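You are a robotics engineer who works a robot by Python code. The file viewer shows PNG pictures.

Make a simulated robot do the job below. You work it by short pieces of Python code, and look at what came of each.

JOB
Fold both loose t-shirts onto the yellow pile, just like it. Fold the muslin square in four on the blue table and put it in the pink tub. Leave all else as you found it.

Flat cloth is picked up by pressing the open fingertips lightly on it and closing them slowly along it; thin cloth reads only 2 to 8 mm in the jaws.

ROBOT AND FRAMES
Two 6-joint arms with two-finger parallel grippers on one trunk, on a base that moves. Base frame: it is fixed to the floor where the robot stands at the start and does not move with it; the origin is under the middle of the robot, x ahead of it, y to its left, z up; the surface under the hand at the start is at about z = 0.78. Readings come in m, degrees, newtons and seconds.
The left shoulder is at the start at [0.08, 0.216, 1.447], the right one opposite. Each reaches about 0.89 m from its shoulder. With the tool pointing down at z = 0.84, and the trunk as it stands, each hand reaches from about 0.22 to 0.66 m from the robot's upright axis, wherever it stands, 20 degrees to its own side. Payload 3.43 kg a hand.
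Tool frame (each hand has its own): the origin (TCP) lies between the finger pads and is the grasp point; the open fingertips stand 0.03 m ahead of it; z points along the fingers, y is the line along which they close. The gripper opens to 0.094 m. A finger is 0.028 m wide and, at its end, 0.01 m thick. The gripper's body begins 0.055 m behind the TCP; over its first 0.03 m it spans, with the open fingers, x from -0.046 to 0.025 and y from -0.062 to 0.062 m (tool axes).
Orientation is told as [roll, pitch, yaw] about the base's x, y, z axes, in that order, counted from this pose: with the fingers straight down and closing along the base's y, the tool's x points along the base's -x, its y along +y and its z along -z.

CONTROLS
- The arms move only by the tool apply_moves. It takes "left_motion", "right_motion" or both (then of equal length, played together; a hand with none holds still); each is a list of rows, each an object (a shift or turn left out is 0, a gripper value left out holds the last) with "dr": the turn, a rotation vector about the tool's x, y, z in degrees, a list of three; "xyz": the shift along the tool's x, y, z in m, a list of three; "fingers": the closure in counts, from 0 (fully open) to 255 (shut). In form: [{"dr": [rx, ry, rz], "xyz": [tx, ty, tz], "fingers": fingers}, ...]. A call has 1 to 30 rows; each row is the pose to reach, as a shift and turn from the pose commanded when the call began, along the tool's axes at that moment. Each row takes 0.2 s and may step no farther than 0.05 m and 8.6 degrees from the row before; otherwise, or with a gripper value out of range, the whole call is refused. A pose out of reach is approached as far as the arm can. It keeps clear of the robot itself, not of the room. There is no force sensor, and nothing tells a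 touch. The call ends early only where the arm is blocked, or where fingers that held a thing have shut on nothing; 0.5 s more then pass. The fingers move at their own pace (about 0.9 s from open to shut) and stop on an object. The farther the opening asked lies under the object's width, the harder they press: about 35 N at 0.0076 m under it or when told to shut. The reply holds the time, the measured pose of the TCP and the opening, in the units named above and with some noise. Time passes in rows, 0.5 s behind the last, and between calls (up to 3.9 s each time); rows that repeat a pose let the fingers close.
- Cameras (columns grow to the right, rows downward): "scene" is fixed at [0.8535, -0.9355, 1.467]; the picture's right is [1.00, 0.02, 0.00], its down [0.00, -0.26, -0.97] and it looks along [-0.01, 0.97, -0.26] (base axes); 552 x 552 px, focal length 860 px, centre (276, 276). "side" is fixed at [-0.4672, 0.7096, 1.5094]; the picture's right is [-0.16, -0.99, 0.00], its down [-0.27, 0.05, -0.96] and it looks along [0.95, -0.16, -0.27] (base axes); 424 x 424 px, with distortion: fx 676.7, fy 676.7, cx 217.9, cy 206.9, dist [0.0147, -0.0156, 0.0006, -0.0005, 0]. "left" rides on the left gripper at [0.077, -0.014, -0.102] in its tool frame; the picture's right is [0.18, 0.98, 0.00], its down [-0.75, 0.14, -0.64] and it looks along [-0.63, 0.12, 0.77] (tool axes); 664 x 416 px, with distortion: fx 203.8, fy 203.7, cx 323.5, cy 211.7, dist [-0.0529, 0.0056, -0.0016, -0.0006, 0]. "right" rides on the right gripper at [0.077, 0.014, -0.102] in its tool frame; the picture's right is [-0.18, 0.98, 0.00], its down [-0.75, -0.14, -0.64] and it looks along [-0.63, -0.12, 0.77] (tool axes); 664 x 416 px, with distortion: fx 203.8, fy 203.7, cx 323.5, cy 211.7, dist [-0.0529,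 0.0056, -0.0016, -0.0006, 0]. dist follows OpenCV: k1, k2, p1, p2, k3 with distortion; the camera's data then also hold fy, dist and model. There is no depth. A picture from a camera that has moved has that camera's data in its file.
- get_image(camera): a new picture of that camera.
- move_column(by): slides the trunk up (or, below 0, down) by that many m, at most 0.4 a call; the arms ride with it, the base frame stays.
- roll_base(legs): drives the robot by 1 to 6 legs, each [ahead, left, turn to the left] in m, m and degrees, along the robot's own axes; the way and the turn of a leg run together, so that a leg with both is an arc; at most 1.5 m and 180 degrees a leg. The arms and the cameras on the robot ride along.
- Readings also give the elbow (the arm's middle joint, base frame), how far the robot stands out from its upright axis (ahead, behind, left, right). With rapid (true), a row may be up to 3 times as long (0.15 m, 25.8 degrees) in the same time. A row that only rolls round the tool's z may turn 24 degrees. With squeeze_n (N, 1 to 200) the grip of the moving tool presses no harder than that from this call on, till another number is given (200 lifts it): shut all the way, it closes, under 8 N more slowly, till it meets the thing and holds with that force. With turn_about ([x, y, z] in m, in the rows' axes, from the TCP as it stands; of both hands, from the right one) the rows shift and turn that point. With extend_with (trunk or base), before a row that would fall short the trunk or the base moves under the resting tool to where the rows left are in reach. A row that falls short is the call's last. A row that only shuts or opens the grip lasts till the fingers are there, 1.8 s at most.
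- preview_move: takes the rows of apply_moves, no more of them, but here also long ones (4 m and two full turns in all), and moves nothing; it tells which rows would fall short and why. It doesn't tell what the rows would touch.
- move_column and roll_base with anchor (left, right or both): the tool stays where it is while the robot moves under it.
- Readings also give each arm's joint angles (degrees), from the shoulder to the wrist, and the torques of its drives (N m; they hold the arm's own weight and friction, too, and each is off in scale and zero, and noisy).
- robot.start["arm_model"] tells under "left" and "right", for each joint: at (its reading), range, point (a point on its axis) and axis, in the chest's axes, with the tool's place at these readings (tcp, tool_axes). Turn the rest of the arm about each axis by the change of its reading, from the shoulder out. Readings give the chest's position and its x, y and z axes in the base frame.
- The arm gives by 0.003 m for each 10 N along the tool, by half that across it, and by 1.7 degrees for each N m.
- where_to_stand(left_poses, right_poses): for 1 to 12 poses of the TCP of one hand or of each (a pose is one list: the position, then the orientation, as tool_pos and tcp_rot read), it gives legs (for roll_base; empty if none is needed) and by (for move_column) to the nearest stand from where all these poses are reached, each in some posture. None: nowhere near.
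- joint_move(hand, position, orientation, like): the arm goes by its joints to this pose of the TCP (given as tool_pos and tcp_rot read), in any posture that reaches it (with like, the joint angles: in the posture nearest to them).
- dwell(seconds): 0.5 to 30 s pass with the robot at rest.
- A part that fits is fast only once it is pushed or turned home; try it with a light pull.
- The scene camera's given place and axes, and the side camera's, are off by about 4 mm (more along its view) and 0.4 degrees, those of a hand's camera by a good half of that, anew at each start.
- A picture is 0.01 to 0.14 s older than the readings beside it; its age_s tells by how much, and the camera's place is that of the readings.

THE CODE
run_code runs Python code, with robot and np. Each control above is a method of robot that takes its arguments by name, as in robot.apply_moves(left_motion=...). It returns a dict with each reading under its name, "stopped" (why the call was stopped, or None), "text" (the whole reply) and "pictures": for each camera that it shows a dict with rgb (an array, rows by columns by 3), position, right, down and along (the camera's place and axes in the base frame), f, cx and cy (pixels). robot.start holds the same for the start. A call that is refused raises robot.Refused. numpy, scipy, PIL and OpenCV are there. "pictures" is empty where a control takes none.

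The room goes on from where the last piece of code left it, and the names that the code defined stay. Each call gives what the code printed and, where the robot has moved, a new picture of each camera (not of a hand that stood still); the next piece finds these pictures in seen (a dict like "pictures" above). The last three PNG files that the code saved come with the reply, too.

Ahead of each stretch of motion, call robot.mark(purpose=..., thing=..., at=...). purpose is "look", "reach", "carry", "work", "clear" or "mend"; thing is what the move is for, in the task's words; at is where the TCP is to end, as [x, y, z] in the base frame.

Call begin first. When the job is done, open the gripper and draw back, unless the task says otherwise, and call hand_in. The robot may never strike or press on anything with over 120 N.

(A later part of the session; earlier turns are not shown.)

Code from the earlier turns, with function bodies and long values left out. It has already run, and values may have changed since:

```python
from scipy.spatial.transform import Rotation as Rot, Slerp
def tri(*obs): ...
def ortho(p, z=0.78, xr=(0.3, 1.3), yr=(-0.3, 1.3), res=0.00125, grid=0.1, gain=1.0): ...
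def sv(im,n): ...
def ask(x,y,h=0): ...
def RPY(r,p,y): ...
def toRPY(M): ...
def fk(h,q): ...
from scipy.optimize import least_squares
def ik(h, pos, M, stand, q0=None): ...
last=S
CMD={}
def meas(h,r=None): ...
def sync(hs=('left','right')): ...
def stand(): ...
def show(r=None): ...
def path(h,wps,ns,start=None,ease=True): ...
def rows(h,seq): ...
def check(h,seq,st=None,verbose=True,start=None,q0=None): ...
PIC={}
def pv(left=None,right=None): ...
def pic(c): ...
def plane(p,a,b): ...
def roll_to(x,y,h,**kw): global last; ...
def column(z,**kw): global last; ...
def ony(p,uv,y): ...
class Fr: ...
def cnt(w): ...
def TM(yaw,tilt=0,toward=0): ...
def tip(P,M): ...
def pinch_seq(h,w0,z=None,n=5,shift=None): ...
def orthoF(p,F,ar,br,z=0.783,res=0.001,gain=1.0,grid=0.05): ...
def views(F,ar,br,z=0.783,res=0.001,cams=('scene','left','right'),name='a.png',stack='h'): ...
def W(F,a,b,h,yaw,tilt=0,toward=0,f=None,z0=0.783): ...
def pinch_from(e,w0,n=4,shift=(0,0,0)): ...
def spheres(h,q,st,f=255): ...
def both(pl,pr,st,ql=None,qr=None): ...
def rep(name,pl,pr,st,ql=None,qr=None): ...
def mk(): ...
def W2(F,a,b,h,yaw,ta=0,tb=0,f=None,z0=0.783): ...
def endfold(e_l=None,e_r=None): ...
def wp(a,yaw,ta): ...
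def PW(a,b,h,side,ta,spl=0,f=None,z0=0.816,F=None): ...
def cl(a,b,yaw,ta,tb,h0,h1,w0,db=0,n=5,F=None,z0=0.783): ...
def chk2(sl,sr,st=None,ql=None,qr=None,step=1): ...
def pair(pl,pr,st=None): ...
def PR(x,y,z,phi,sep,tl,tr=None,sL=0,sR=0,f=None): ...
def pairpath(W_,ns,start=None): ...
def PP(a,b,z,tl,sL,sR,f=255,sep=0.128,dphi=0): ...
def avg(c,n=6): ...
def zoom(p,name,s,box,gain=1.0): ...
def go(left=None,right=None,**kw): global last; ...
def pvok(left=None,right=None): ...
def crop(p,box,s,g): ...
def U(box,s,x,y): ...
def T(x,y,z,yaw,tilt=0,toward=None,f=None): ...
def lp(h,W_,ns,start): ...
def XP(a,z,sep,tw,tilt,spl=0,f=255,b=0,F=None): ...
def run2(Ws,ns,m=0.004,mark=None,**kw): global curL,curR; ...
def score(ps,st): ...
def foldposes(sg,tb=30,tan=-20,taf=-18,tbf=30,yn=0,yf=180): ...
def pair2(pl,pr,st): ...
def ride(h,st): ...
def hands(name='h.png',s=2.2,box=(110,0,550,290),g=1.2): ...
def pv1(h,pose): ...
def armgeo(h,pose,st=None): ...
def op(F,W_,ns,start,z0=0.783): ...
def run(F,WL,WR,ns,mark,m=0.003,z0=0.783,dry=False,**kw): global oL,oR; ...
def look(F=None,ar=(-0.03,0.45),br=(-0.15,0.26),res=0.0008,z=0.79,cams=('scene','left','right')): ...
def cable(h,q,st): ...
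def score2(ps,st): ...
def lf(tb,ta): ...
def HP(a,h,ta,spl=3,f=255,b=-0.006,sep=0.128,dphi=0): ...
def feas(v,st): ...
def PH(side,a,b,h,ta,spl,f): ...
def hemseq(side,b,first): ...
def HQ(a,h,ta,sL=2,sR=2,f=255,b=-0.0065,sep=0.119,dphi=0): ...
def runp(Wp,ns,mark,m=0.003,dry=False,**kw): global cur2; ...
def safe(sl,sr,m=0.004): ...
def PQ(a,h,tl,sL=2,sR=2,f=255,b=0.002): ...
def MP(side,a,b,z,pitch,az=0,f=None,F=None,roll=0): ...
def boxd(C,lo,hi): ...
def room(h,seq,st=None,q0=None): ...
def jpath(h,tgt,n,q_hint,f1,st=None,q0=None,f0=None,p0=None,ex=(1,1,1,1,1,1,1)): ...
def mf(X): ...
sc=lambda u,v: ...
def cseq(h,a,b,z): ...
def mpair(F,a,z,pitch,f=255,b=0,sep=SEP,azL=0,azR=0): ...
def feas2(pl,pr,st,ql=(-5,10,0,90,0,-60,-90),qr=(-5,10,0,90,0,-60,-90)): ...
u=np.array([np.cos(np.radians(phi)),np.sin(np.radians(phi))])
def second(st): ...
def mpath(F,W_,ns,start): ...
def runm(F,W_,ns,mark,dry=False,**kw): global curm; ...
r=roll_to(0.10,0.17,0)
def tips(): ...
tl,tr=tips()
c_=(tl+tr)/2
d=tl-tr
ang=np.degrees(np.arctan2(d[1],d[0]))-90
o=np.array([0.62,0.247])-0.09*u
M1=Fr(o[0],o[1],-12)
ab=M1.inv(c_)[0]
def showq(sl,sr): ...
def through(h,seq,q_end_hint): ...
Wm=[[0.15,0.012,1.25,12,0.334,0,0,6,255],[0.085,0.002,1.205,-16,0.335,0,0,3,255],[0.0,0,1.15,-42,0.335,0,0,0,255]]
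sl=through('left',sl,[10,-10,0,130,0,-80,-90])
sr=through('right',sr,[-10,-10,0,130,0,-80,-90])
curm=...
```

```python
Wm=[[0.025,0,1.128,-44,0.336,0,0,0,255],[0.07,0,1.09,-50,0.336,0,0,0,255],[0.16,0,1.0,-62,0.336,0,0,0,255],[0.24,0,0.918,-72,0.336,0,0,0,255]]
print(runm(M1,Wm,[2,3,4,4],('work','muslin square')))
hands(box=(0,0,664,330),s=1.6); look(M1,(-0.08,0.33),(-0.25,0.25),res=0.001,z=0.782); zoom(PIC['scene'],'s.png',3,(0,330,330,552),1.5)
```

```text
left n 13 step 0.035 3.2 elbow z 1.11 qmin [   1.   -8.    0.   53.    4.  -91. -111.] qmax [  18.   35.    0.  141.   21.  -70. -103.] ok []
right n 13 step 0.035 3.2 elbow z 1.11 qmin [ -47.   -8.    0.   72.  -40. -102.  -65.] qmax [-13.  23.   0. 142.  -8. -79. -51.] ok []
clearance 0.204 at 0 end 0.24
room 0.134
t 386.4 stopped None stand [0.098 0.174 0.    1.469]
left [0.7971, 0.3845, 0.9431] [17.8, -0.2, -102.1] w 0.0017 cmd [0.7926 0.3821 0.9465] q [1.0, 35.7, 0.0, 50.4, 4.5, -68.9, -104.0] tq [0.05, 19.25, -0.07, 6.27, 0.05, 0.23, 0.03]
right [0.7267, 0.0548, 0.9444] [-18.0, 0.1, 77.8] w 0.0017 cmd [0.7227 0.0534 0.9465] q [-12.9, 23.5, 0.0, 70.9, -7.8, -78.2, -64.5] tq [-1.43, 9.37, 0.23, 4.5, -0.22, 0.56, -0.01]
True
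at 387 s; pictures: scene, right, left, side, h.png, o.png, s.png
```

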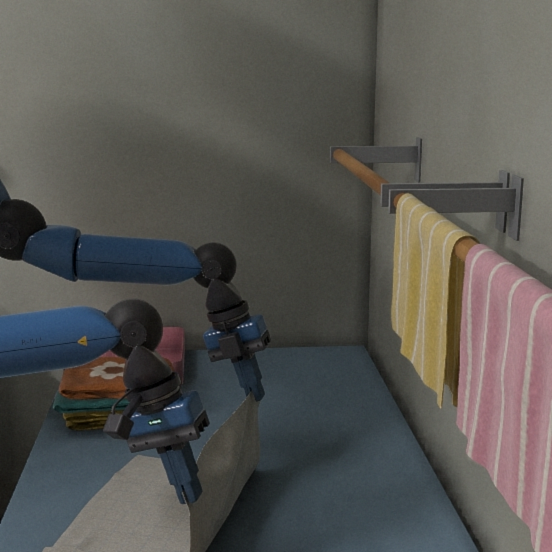

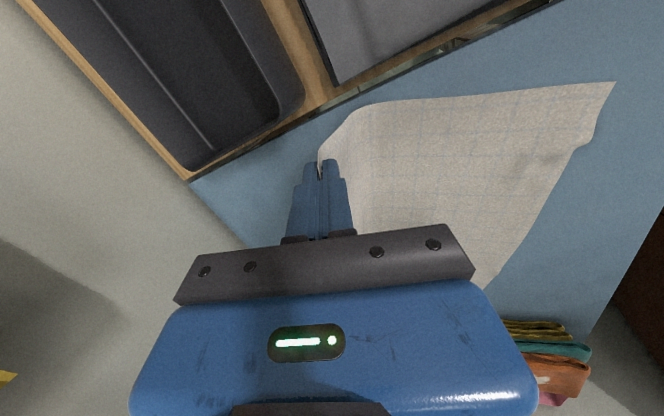

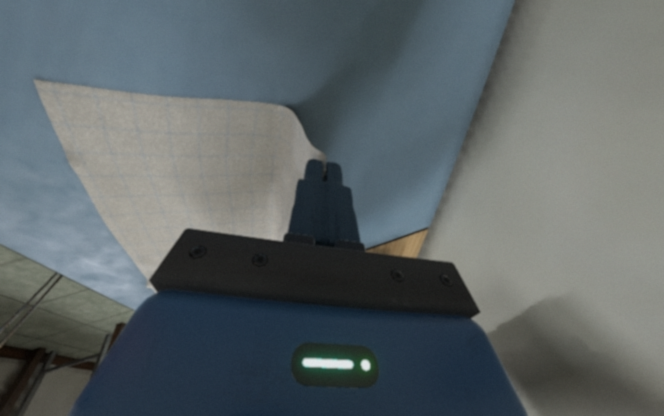

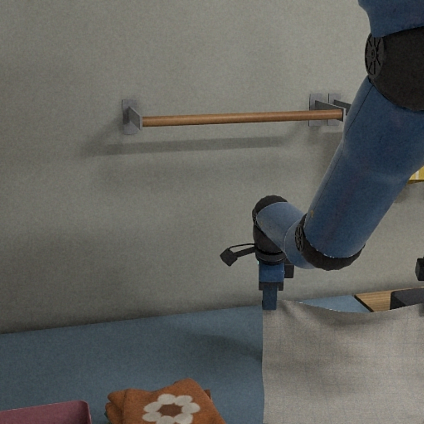

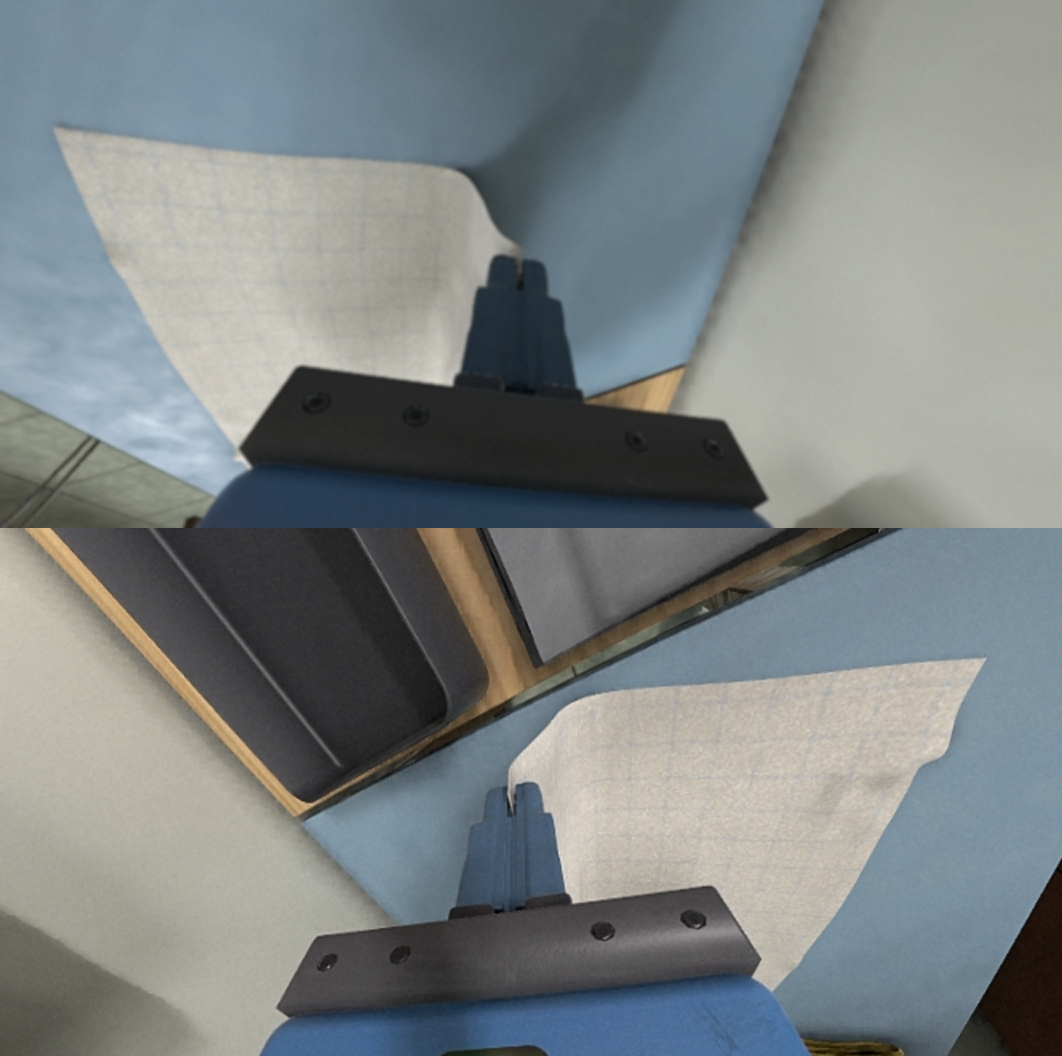

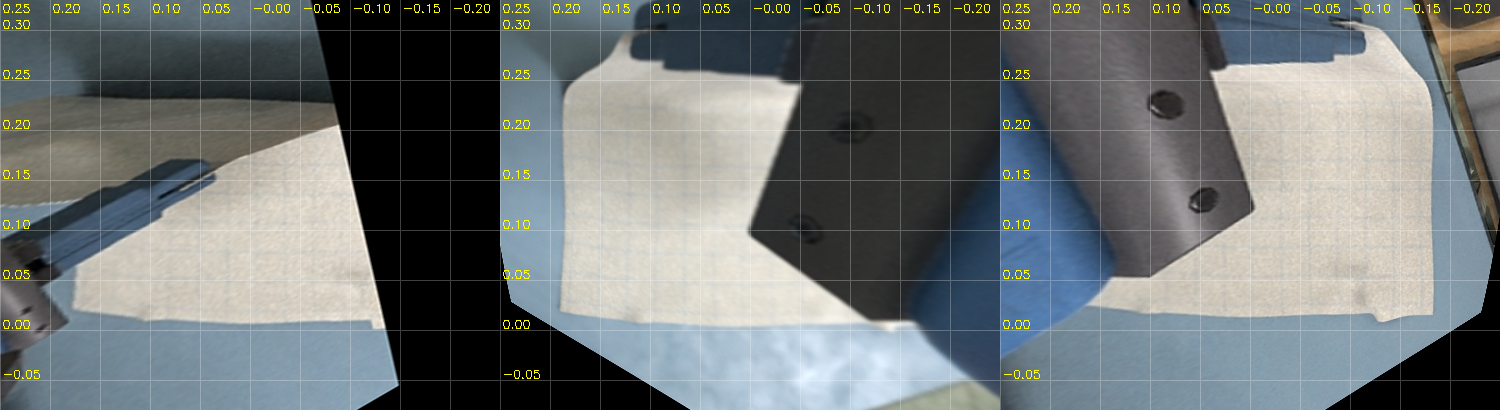

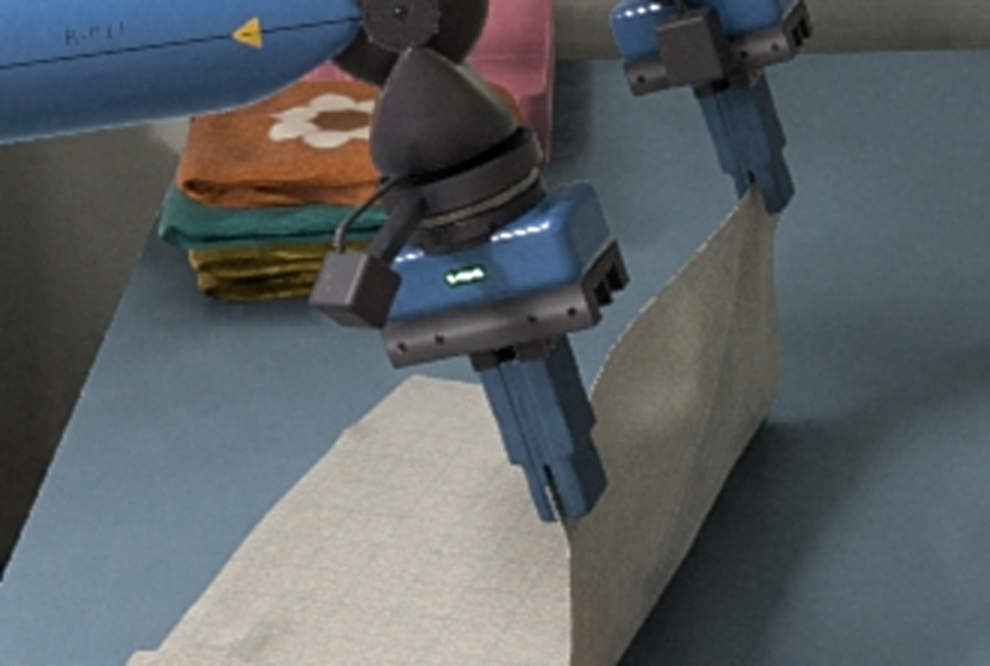

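```python
off=np.mean([meas(h)[0]-CMD[h][0] for h in('left','right')],0); print(off.round(4))
for h in('left','right'): CMD[h]=(CMD[h][0]+off,CMD[h][1])
curm[0]+=off[:2]@M1.a; curm[1]+=off[:2]@M1.b; curm[2]+=off[2]
Wm=[[0.19,0.003,0.918,-64,0.336,0,0,0,255],[0.115,0.003,0.89,-57,0.336,0,0,0,255],[0.06,0.003,0.838,-56,0.336,0,0,0,255],[0.038,0.003,0.797,-57,0.336,0,0,0,255]]
print(runm(M1,Wm,[3,3,4,4],('work','muslin square')))
hands(box=(100,20,560,300),s=2.2); look(M1,(-0.08,0.27),(-0.25,0.25),res=0.001,z=0.782); zoom(PIC['scene'],'s.png',3,(0,330,330,552),1.5)
```

```text
[ 0.0042  0.0019 -0.0028]
left n 14 step 0.031 2.8 elbow z 1.11 qmin [   1.   -5.    0.   60.    5.  -70. -122.] qmax [  12.   30.    0.   89.   17.  -47. -104.] ok []
right n 14 step 0.031 2.8 elbow z 1.11 qmin [-35.  -9.   0.  77. -29. -77. -63.] qmax [-14.  19.   0.  96.  -9. -56. -31.] ok []
clearance 0.226 at 11 end 0.226
room 0.018
False
at 387 s; pictures: h.png, o.png, s.png
```

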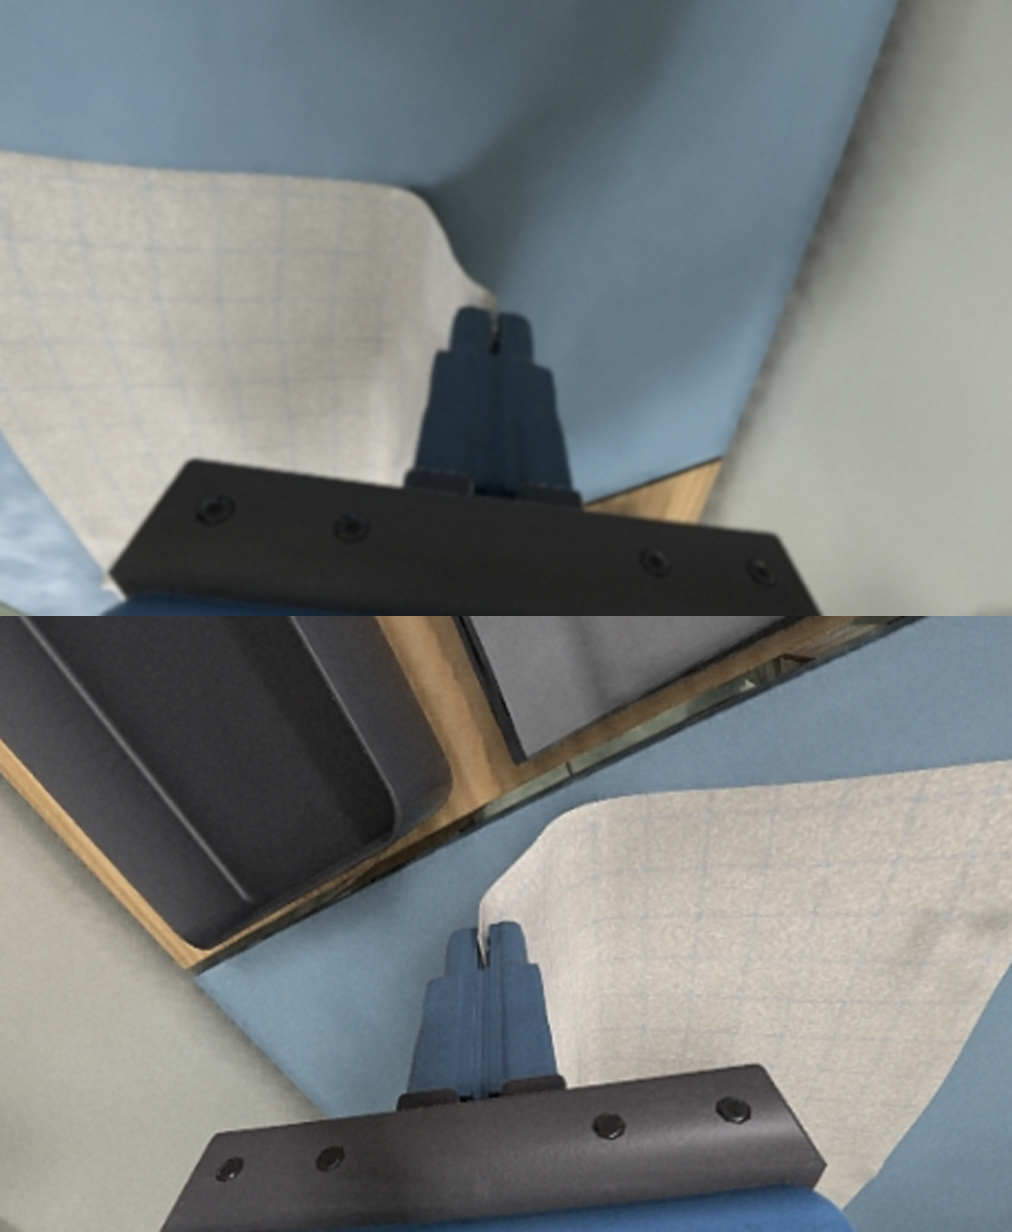

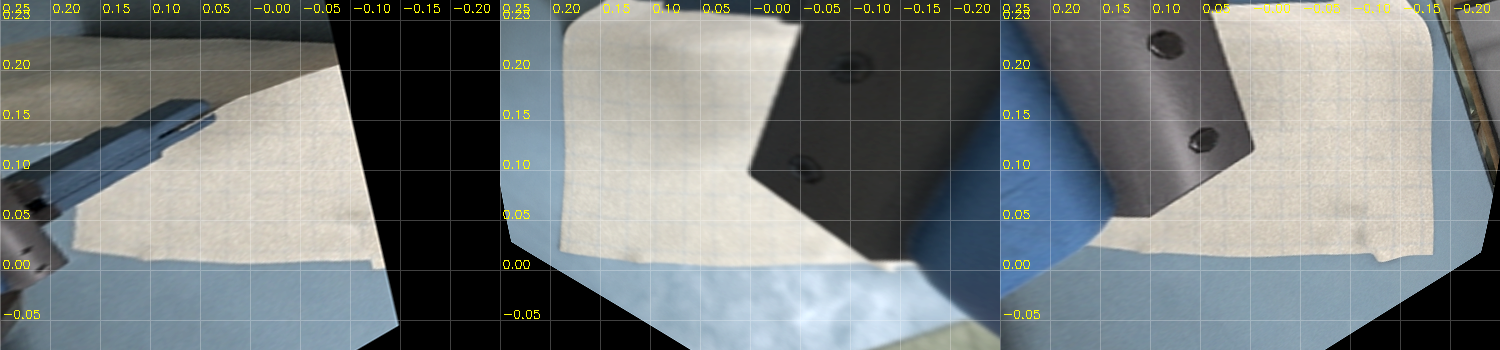

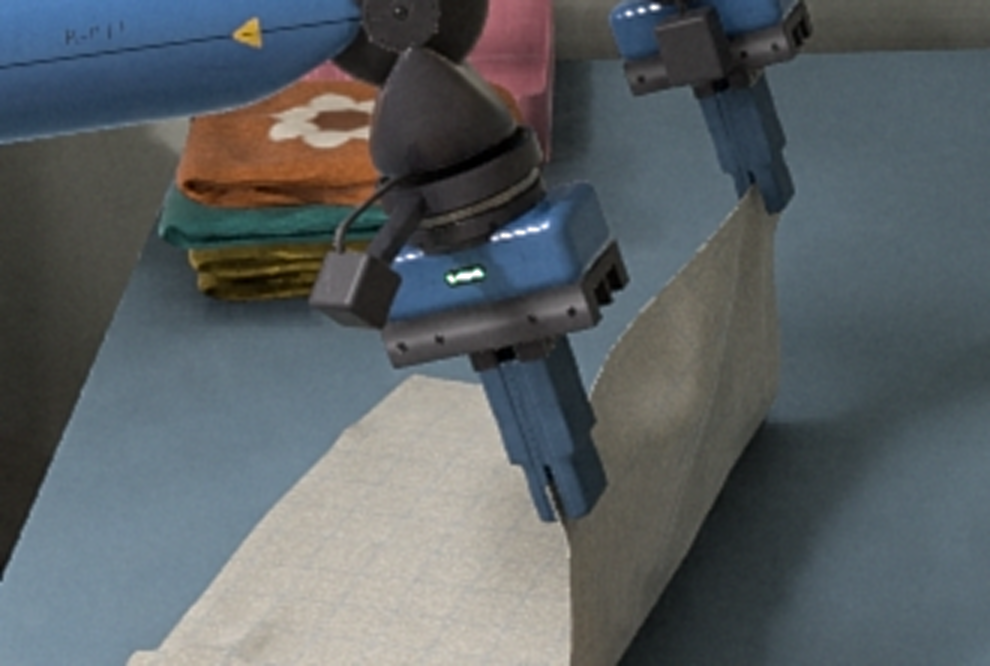

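```python
Wm=[[0.19,0.003,0.918,-64,0.336,0,0,0,255],[0.115,0.003,0.89,-58,0.336,0,0,0,255],[0.06,0.003,0.838,-59,0.336,0,0,0,255],[0.038,0.003,0.797,-61,0.336,0,0,0,255]]
print(runm(M1,Wm,[3,3,4,4],('work','muslin square')))
hands(box=(100,20,560,300),s=2.2); look(M1,(-0.08,0.27),(-0.25,0.25),res=0.001,z=0.782); zoom(PIC['scene'],'s.png',3,(0,330,330,552),1.5)
```

```text
left n 14 step 0.031 2.9 elbow z 1.11 qmin [   1.   -3.    0.   60.    5.  -70. -119.] qmax [  11.   30.    0.   89.   14.  -52. -104.] ok []
right n 14 step 0.031 2.9 elbow z 1.11 qmin [-33.  -8.   0.  77. -24. -77. -63.] qmax [-14.  19.   0.  96.  -9. -59. -36.] ok []
clearance 0.228 at 10 end 0.228
room 0.024
t 390.4 stopped None stand [0.098 0.174 0.    1.469]
left [0.5902, 0.428, 0.8228] [28.6, 0.0, -102.2] w 0.0017 cmd [0.5905 0.4281 0.8232] q [10.8, -3.3, 0.0, 81.3, 13.6, -52.0, -118.8] tq [0.31, 6.93, -0.07, 6.22, 0.25, 0.27, 0.03]
right [0.5205, 0.0993, 0.824] [-28.8, 0.1, 78.1] w 0.0017 cmd [0.5206 0.0994 0.8232] q [-33.7, -7.5, 0.0, 85.6, -23.6, -59.4, -35.9] tq [-1.49, 2.63, 0.32, 3.88, -0.63, 0.49, 0.05]
True
at 390 s; pictures: scene, right, left, side, h.png, o.png, s.png
```

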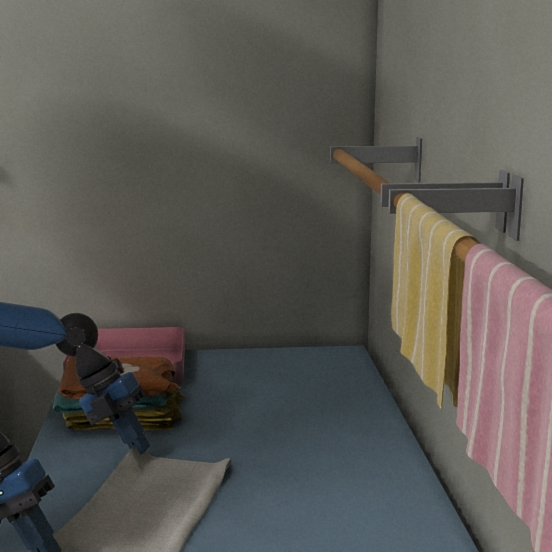

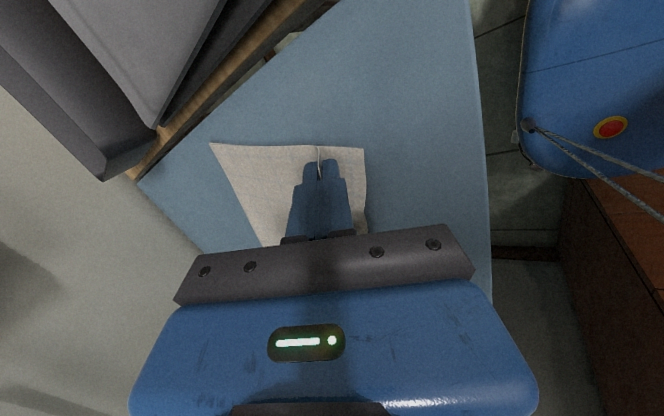

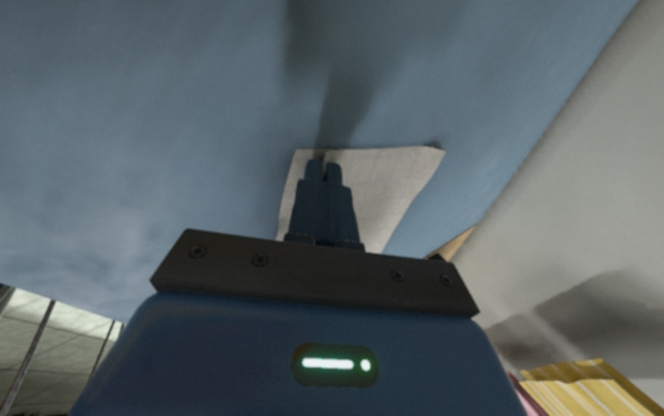

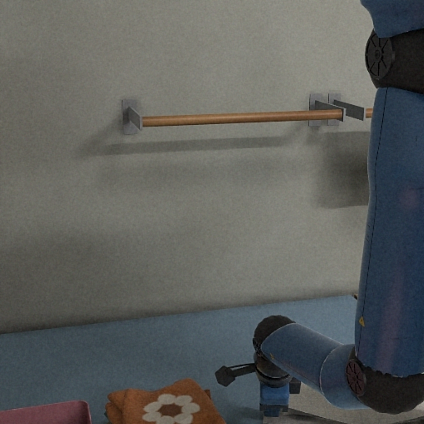

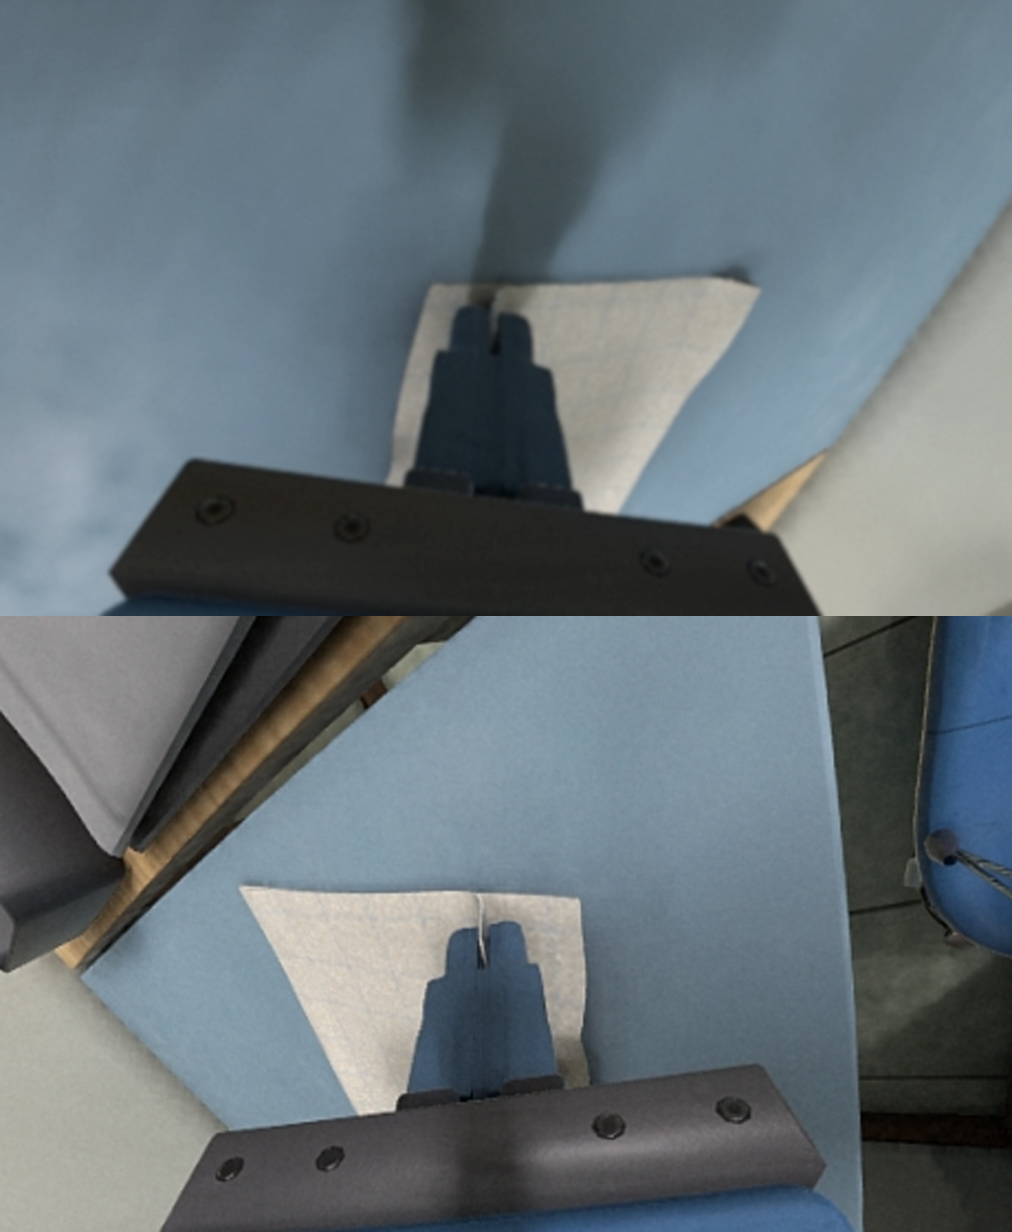

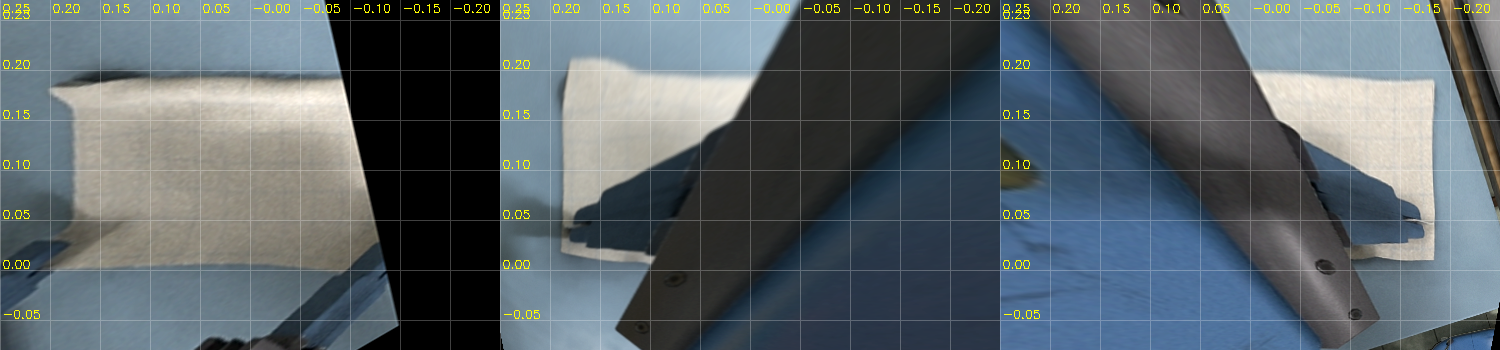

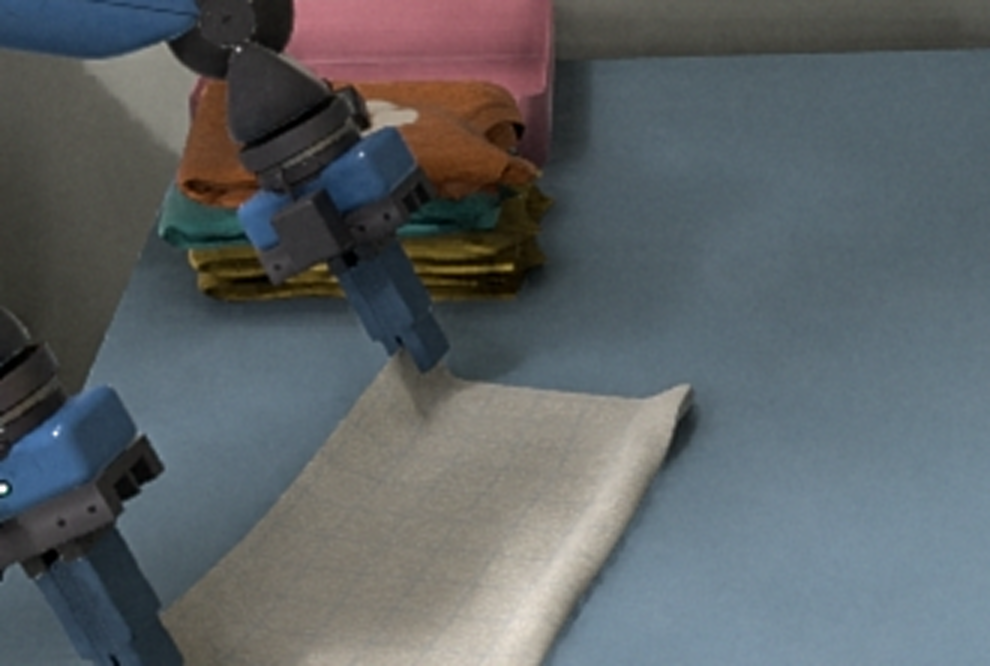

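```python
f1=cnt(0.014)
Wm=[[0.038,0.003,0.793,-61,0.336,0,0,0,255],[0.038,0.003,0.794,-61,0.336,0,0,0,f1],[0.003,0.003,0.796,-63,0.336,0,0,0,f1],[0.0,0.003,0.85,-66,0.33,0,0,0,f1]]
print(runm(M1,Wm,[1,1,3,2],('clear','muslin square')))
hands(box=(100,20,560,300),s=2.2); look(M1,(-0.08,0.27),(-0.25,0.25),res=0.001,z=0.782); zoom(PIC['scene'],'s.png',3,(0,330,330,552),1.5)
q=M1(0.102,0.003,0); G=Fr(q[0],q[1],78)
def GQ(a,h,ta,sL=3,sR=3,f=255,b=0,sep=0.14,dphi=0):
    q=G(a,b,0); return [q[0],q[1],0.782+h,G.deg+dphi,sep,ta,ta,sL,sR,f]
v=GQ(0.16,0.21,-6,f=cnt(0.036)); hl,hr=PR(*v[:9],f=v[9]); s0=np.array(stand()); S3=np.array([0.185,-0.035,50,s0[3]]); ql=last['left_joint angles'];qr=last['right_joint angles']
for k in np.linspace(0,1,5):
    st=tuple(s0+(S3-s0)*k); ql,qr=rep('%.2f'%k,hl,hr,st,ql,qr); print('   cable %.3f %.3f room %.3f'%(cable('left',ql,st),cable('right',qr,st),room('left',[hl],st,ql)))
```

```text
left n 7 step 0.036 1.7 elbow z 1.11 qmin [  11.   -8.    0.   80.   10.  -67. -120.] qmax [  13.   -3.    0.   98.   14.  -51. -116.] ok []
right n 7 step 0.036 1.7 elbow z 1.11 qmin [-37. -11.   0.  84. -24. -74. -39.] qmax [-33.  -7.   0. 100. -19. -58. -33.] ok []
clearance 0.219 at 6 end 0.219
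room 0.020
t 392.3 stopped None stand [0.098 0.174 0.    1.469]
left [0.5544, 0.4322, 0.8772] [23.8, 0.0, -102.2] w 0.0139 cmd [0.555  0.4326 0.8774] q [11.7, -8.7, 0.0, 98.0, 10.2, -67.7, -115.9] tq [0.66, 6.31, -0.04, 5.99, 0.39, 0.36, -0.09]
right [0.4856, 0.1097, 0.8782] [-24.1, 0.1, 78.2] w 0.0139 cmd [0.4863 0.1098 0.8774] q [-37.2, -11.6, 0.0, 100.8, -18.7, -73.8, -38.3] tq [-1.32, 2.51, 0.07, 4.21, -0.45, 0.69, 0.0]
True
0.00 L err 0.000 0.0 [   1.   10.  106.   -6. -112.  -15.] R err 0.028 7.2 [ -36.   64.   12.    6.  -67. -134.] clr 0.033 elb 1.12 1.34
   cable 0.137 0.069 room 0.161
0.25 L err 0.000 0.0 [  -6.   15.  100.   -5. -110.  -20.] R err 0.011 2.8 [ -29.   64.   12.    6.  -70. -129.] clr 0.047 elb 1.13 1.34
   cable 0.127 0.085 room 0.161
0.50 L err 0.000 0.0 [ -13.   20.   92.   -4. -107.  -26.] R err 0.003 0.8 [ -21.   68.    3.    6.  -68. -124.] clr 0.057 elb 1.14 1.37
   cable 0.116 0.101 room 0.161
0.75 L err 0.000 0.0 [ -19.   27.   81.   -4. -102.  -31.] R err 0.015 4.2 [ -13.   67.    3.    6.  -71. -120.] clr 0.066 elb 1.16 1.36
   cable 0.105 0.116 room 0.161
1.00 L err 0.000 0.0 [-25.  36.  66.  -3. -96. -37.] R err 0.025 7.0 [  -4.   67.    3.    6.  -73. -116.] clr 0.070 elb 1.20 1.36
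   cable 0.092 0.130 room 0.161
at 392 s; pictures: scene, right, left, side, h.png, o.png, s.png
```

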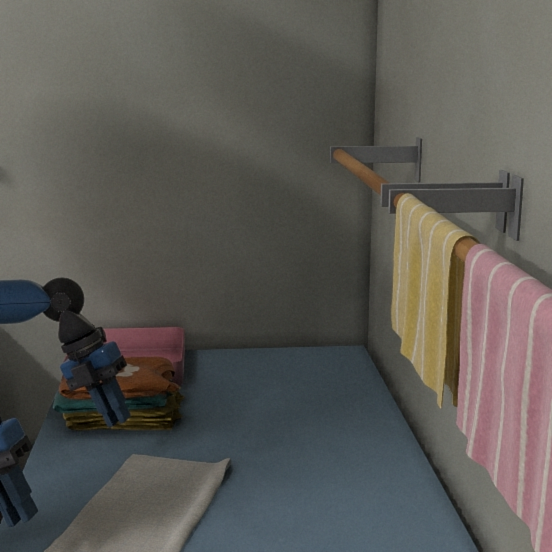

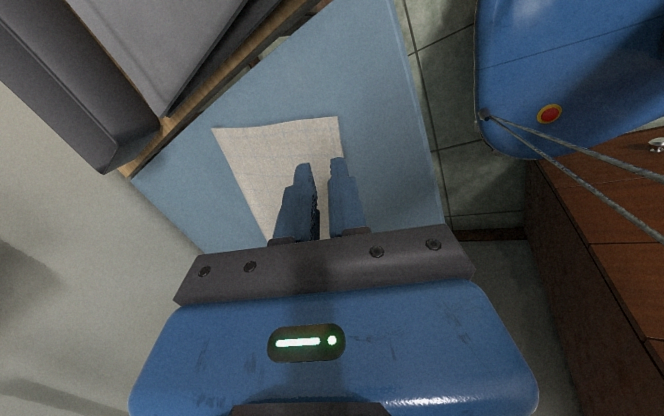

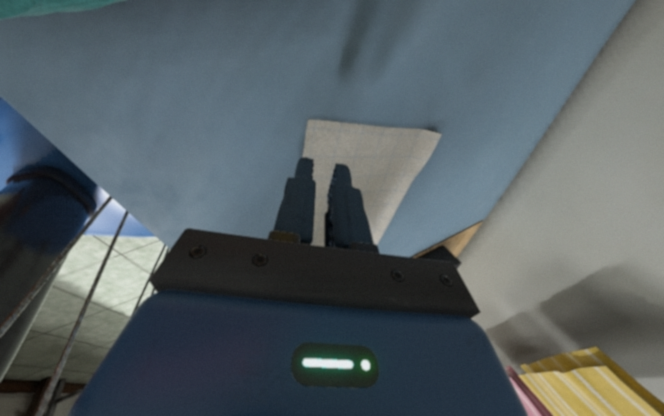

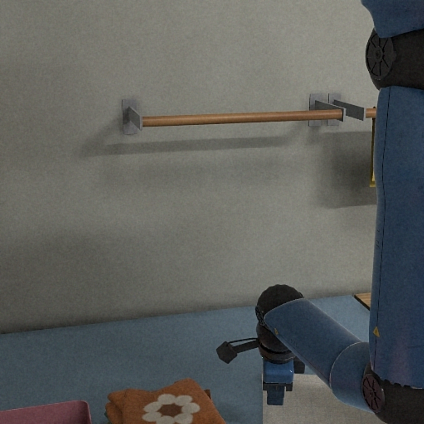

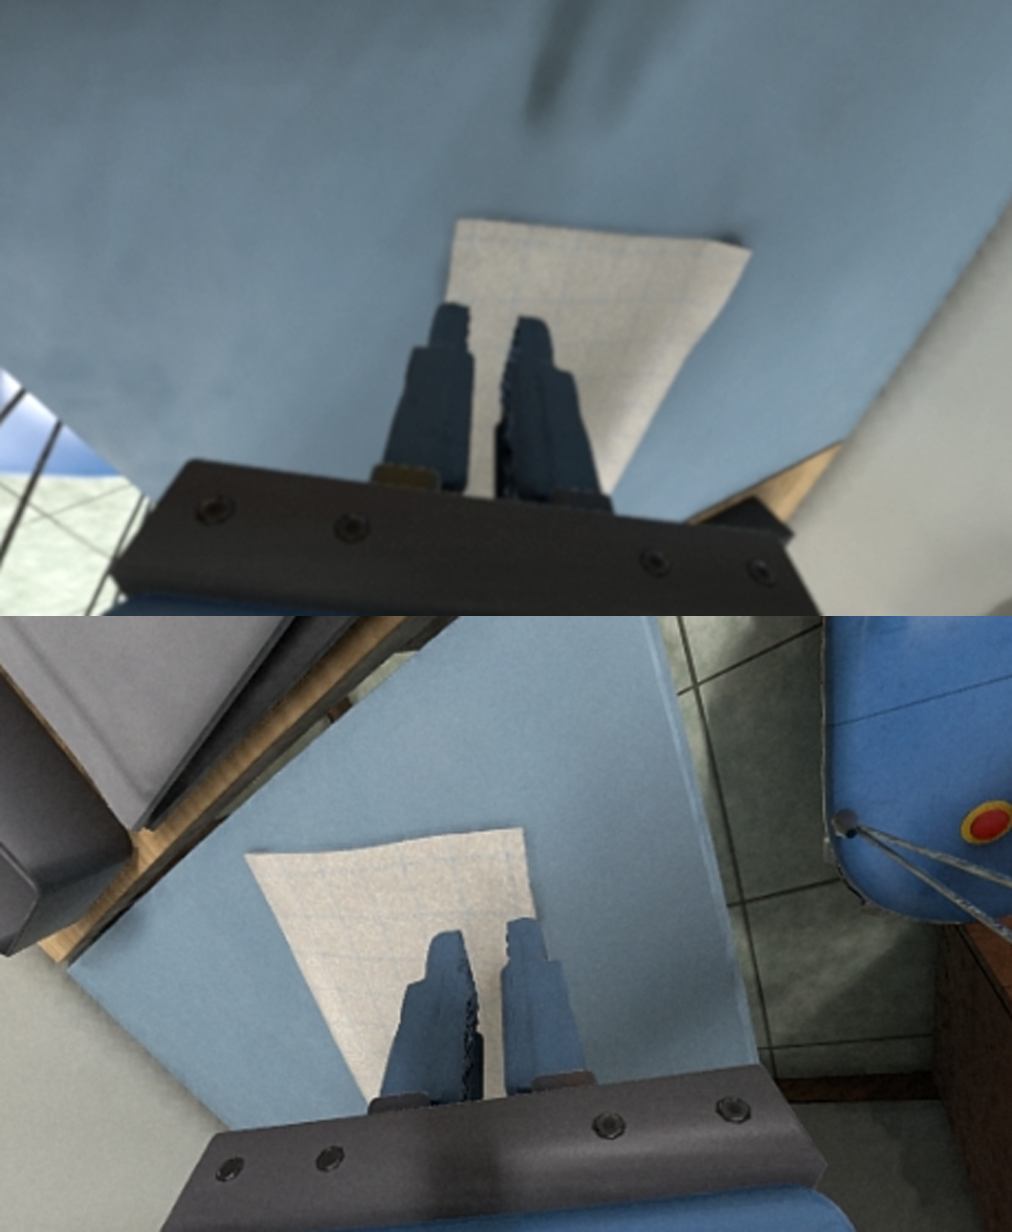

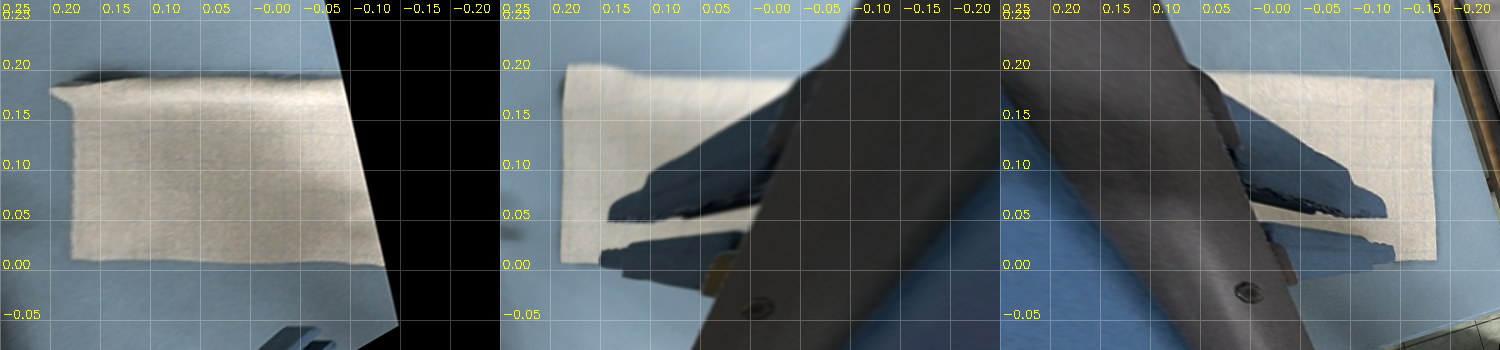

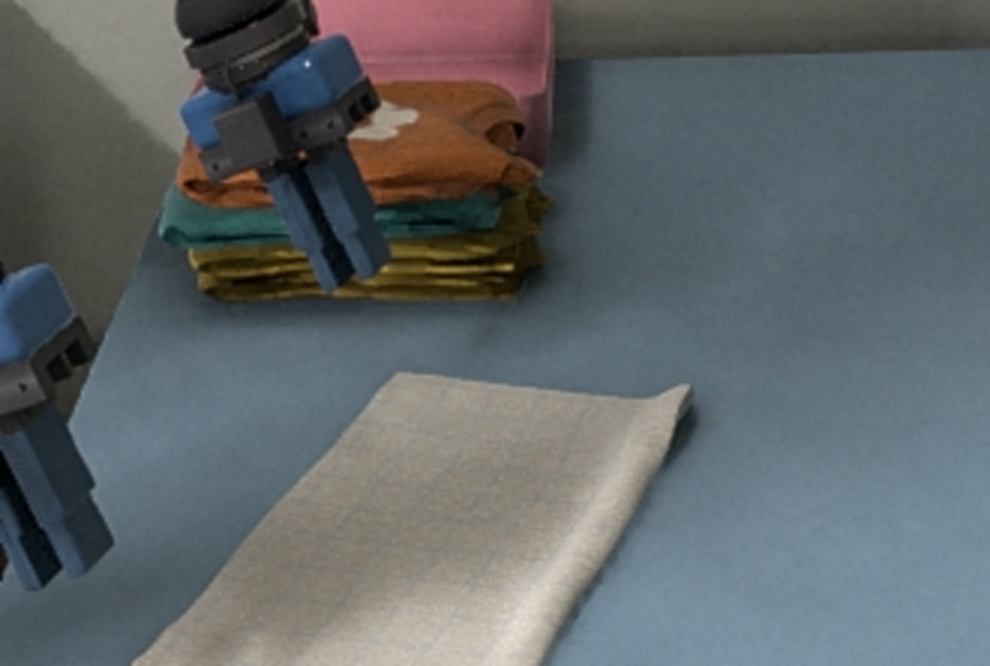

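```python
q=M1(0.100,0.0015,0); G=Fr(q[0],q[1],78); fo=cnt(0.036)
hl=PW(0.14,0.085,0.2,'left',-8,3,fo,0.782,G); hr=PW(0.0,-0.08,0.2,'right',-10,3,fo,0.782,G)
sl=path('left',[hl],[13]); sr=path('right',[hr],[13]); ok=safe(sl,sr)
ql=ik('left',hl[0],hl[1],stand(),[0,10,0,100,0,-100,-15])[0]; qr=ik('right',hr[0],hr[1],stand(),[-20,30,0,70,0,-90,-140])[0]
for k in np.linspace(0,1,5):
    st=tuple(s0+(S3-s0)*k); ql,qr=rep('%.2f'%k,hl,hr,st,ql,qr); print('   cable %.3f %.3f room %.3f'%(cable('left',ql,st),cable('right',qr,st),room('left',[hl],st,ql)))
for st in((0.185,-0.035,50,1.30),(0.185,-0.02,48,1.31)):
    print(st,' '.join(feas2(*PR(*v[:9],f=200),st) for v in(GQ(0.16,0.04,-4),GQ(0.168,0,0),GQ(0.14,0.06,-18),GQ(0.09,0.11,-30),GQ(0.03,0.13,-36))))
for st in((0.15,-0.15,42,1.30),(0.16,-0.15,40,1.31),(0.17,-0.13,34,1.31)):
    print(st,' '.join(feas2(*PR(*v[:9],f=200),st) for v in(GQ(0.0,0.13,-36),GQ(-0.09,0.09,-33),GQ(-0.16,0.012,-30),GQ(-0.195,0.015,-26),GQ(-0.01,0,4))))
```

```text
left n 13 step 0.011 6.9 elbow z 1.11 qmin [  -3.   -8.    0.  100.   -8. -111. -106.] qmax [ 10.   6.   0. 109.   7. -69. -13.] ok []
right n 13 step 0.022 7.1 elbow z 1.11 qmin [ -35.   -9.    0.   56.  -15.  -93. -144.] qmax [-23.  40.   0. 100.  10. -74. -49.] ok []
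clearance 0.096 at 12 end 0.096
room 0.093
0.00 L err 0.000 0.0 [  -3.    6.  109.   -8. -111.  -13.] R err 0.000 0.0 [ -23.   40.   56.   10.  -93. -144.] clr 0.096 elb 1.11 1.22
   cable 0.132 0.097 room 0.163
0.25 L err 0.000 0.0 [  -9.   10.  104.   -7. -109.  -18.] R err 0.000 0.0 [ -16.   31.   72.   10.  -99. -137.] clr 0.096 elb 1.12 1.18
   cable 0.122 0.110 room 0.166
0.50 L err 0.000 0.0 [ -15.   15.   96.   -7. -106.  -24.] R err 0.000 0.0 [  -9.   24.   84.    9. -102. -131.] clr 0.096 elb 1.13 1.15
   cable 0.112 0.122 room 0.166
0.75 L err 0.000 0.0 [ -21.   22.   87.   -6. -102.  -30.] R err 0.000 0.0 [  -2.   18.   92.    9. -104. -126.] clr 0.096 elb 1.15 1.14
   cable 0.101 0.133 room 0.166
1.00 L err 0.000 0.0 [-27.  30.  74.  -5. -97. -36.] R err 0.000 0.0 [   6.   14.   98.    8. -105. -122.] clr 0.096 elb 1.17 1.13
   cable 0.089 0.142 room 0.166
(0.185, -0.035, 50, 1.3) ok  55/ 93/ 77 ok  55/ 97/ 45 ok  55/ 78/110 ok  55/ 55/ 76 ok  55/ 31/ 57
(0.185, -0.02, 48, 1.31) ok  55/ 94/ 77 ok  55/ 98/ 45 ok  55/ 79/111 ok  55/ 54/ 83 ok  55/ 29/ 65
(0.15, -0.15, 42, 1.3) ok  55/ 73/ 86 ok  55/ 49/ 64 ok  44/ 29/ 49 ok  41/ 22/ 48 ok  55/105/ 99
(0.16, -0.15, 40, 1.31) ok  55/ 77/ 87 ok  55/ 53/ 73 ok  45/ 32/ 58 ok  42/ 25/ 57 ok  55/109/ 98
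(0.17, -0.13, 34, 1.31) ok  55/ 84/ 75 ok  55/ 57/ 67 ok  45/ 35/ 58 ok  42/ 27/ 58 ok  55/102/ 84
at 392 s; pictures: scene, side
```

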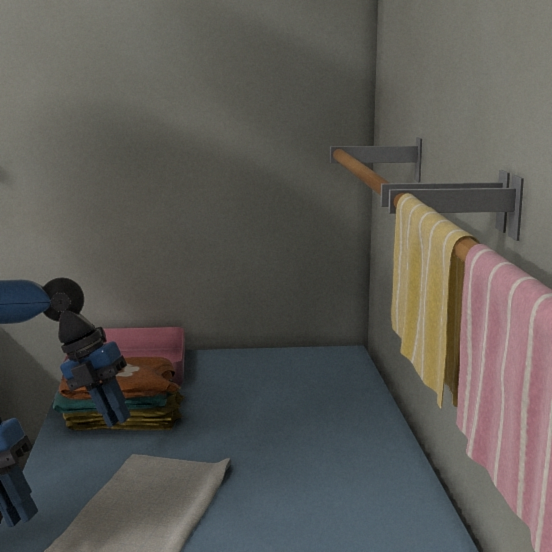

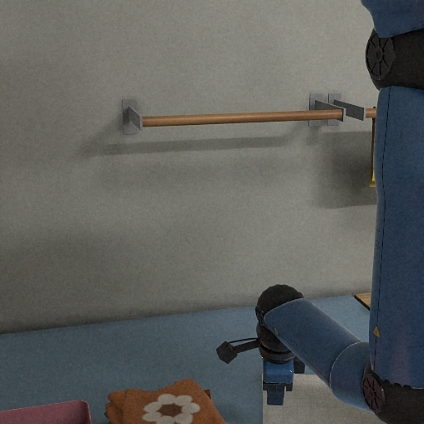

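```python
if ok:
    robot.mark(purpose='reach',thing='muslin square',at=hr[0].tolist())
    if go(sl,sr):
        r=roll_to(0.185,-0.035,50,anchor='both'); print(r['stopped'])
        if not r['stopped']:
            r=column(1.32); print(r['stopped'])
print([ (G.inv(t).round(3),round(t[2]-0.782,3)) for t in tips()])
look(G,(-0.22,0.24),(-0.15,0.15),res=0.0007,z=0.782)
```

```text
t 395.5 stopped None stand [0.098 0.174 0.    1.469]
left [0.5746, 0.3978, 1.0118] [7.9, -2.9, -12.3] w 0.0357 cmd [0.5737 0.3972 1.0117] q [-2.5, 6.1, 0.0, 109.2, -7.9, -110.8, -12.6] tq [0.67, 10.13, -0.07, 5.64, -0.12, 0.01, -0.08]
right [0.7096, 0.2244, 1.0119] [-10.0, -3.2, 168.7] w 0.0357 cmd [0.7088 0.2243 1.0115] q [-23.3, 40.0, 0.0, 56.4, 10.0, -93.2, -144.3] tq [-1.03, 12.32, 0.3, 4.41, 0.24, 0.43, 0.11]
t 403.1 stopped None stand [ 1.880e-01 -3.700e-02  5.030e+01  1.469e+00]
left [0.5733, 0.4, 1.0113] [8.1, -2.5, -11.9] w 0.0357 cmd [0.5733 0.4    1.0113] q [-26.9, 29.6, 0.0, 74.5, -5.2, -97.4, -36.0] tq [0.63, 18.19, -0.15, 6.05, -0.13, -0.04, -0.03]
right [0.709, 0.2273, 1.0111] [-9.8, -3.2, 168.7] w 0.0357 cmd [0.709  0.2273 1.0111] q [5.8, 14.0, 0.0, 98.3, 8.4, -105.7, -121.3] tq [-1.43, 8.0, 0.14, 3.96, 0.19, 0.51, 0.01]
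None
t 405.5 stopped None stand [ 1.88e-01 -3.70e-02  5.03e+01  1.32e+00]
left [0.573, 0.4006, 0.8631] [8.1, -2.6, -11.9] w 0.0357 cmd [0.573  0.4006 0.8631] q [-26.9, 29.7, 0.0, 74.6, -5.2, -97.5, -36.0] tq [0.45, 17.34, -0.11, 5.75, -0.13, 0.08, 0.04]
right [0.7087, 0.2276, 0.8629] [-9.9, -3.1, 168.7] w 0.0357 cmd [0.7087 0.2276 0.8629] q [5.8, 14.1, 0.0, 98.4, 8.4, -105.9, -121.3] tq [-0.91, 7.87, -0.1, 3.8, 0.18, 0.53, -0.05]
None
[(array([[0.143, 0.087]]), np.float64(0.051)), (array([[ 0.003, -0.079]]), np.float64(0.051))]
at 406 s; pictures: scene, right, left, side, o.png
```

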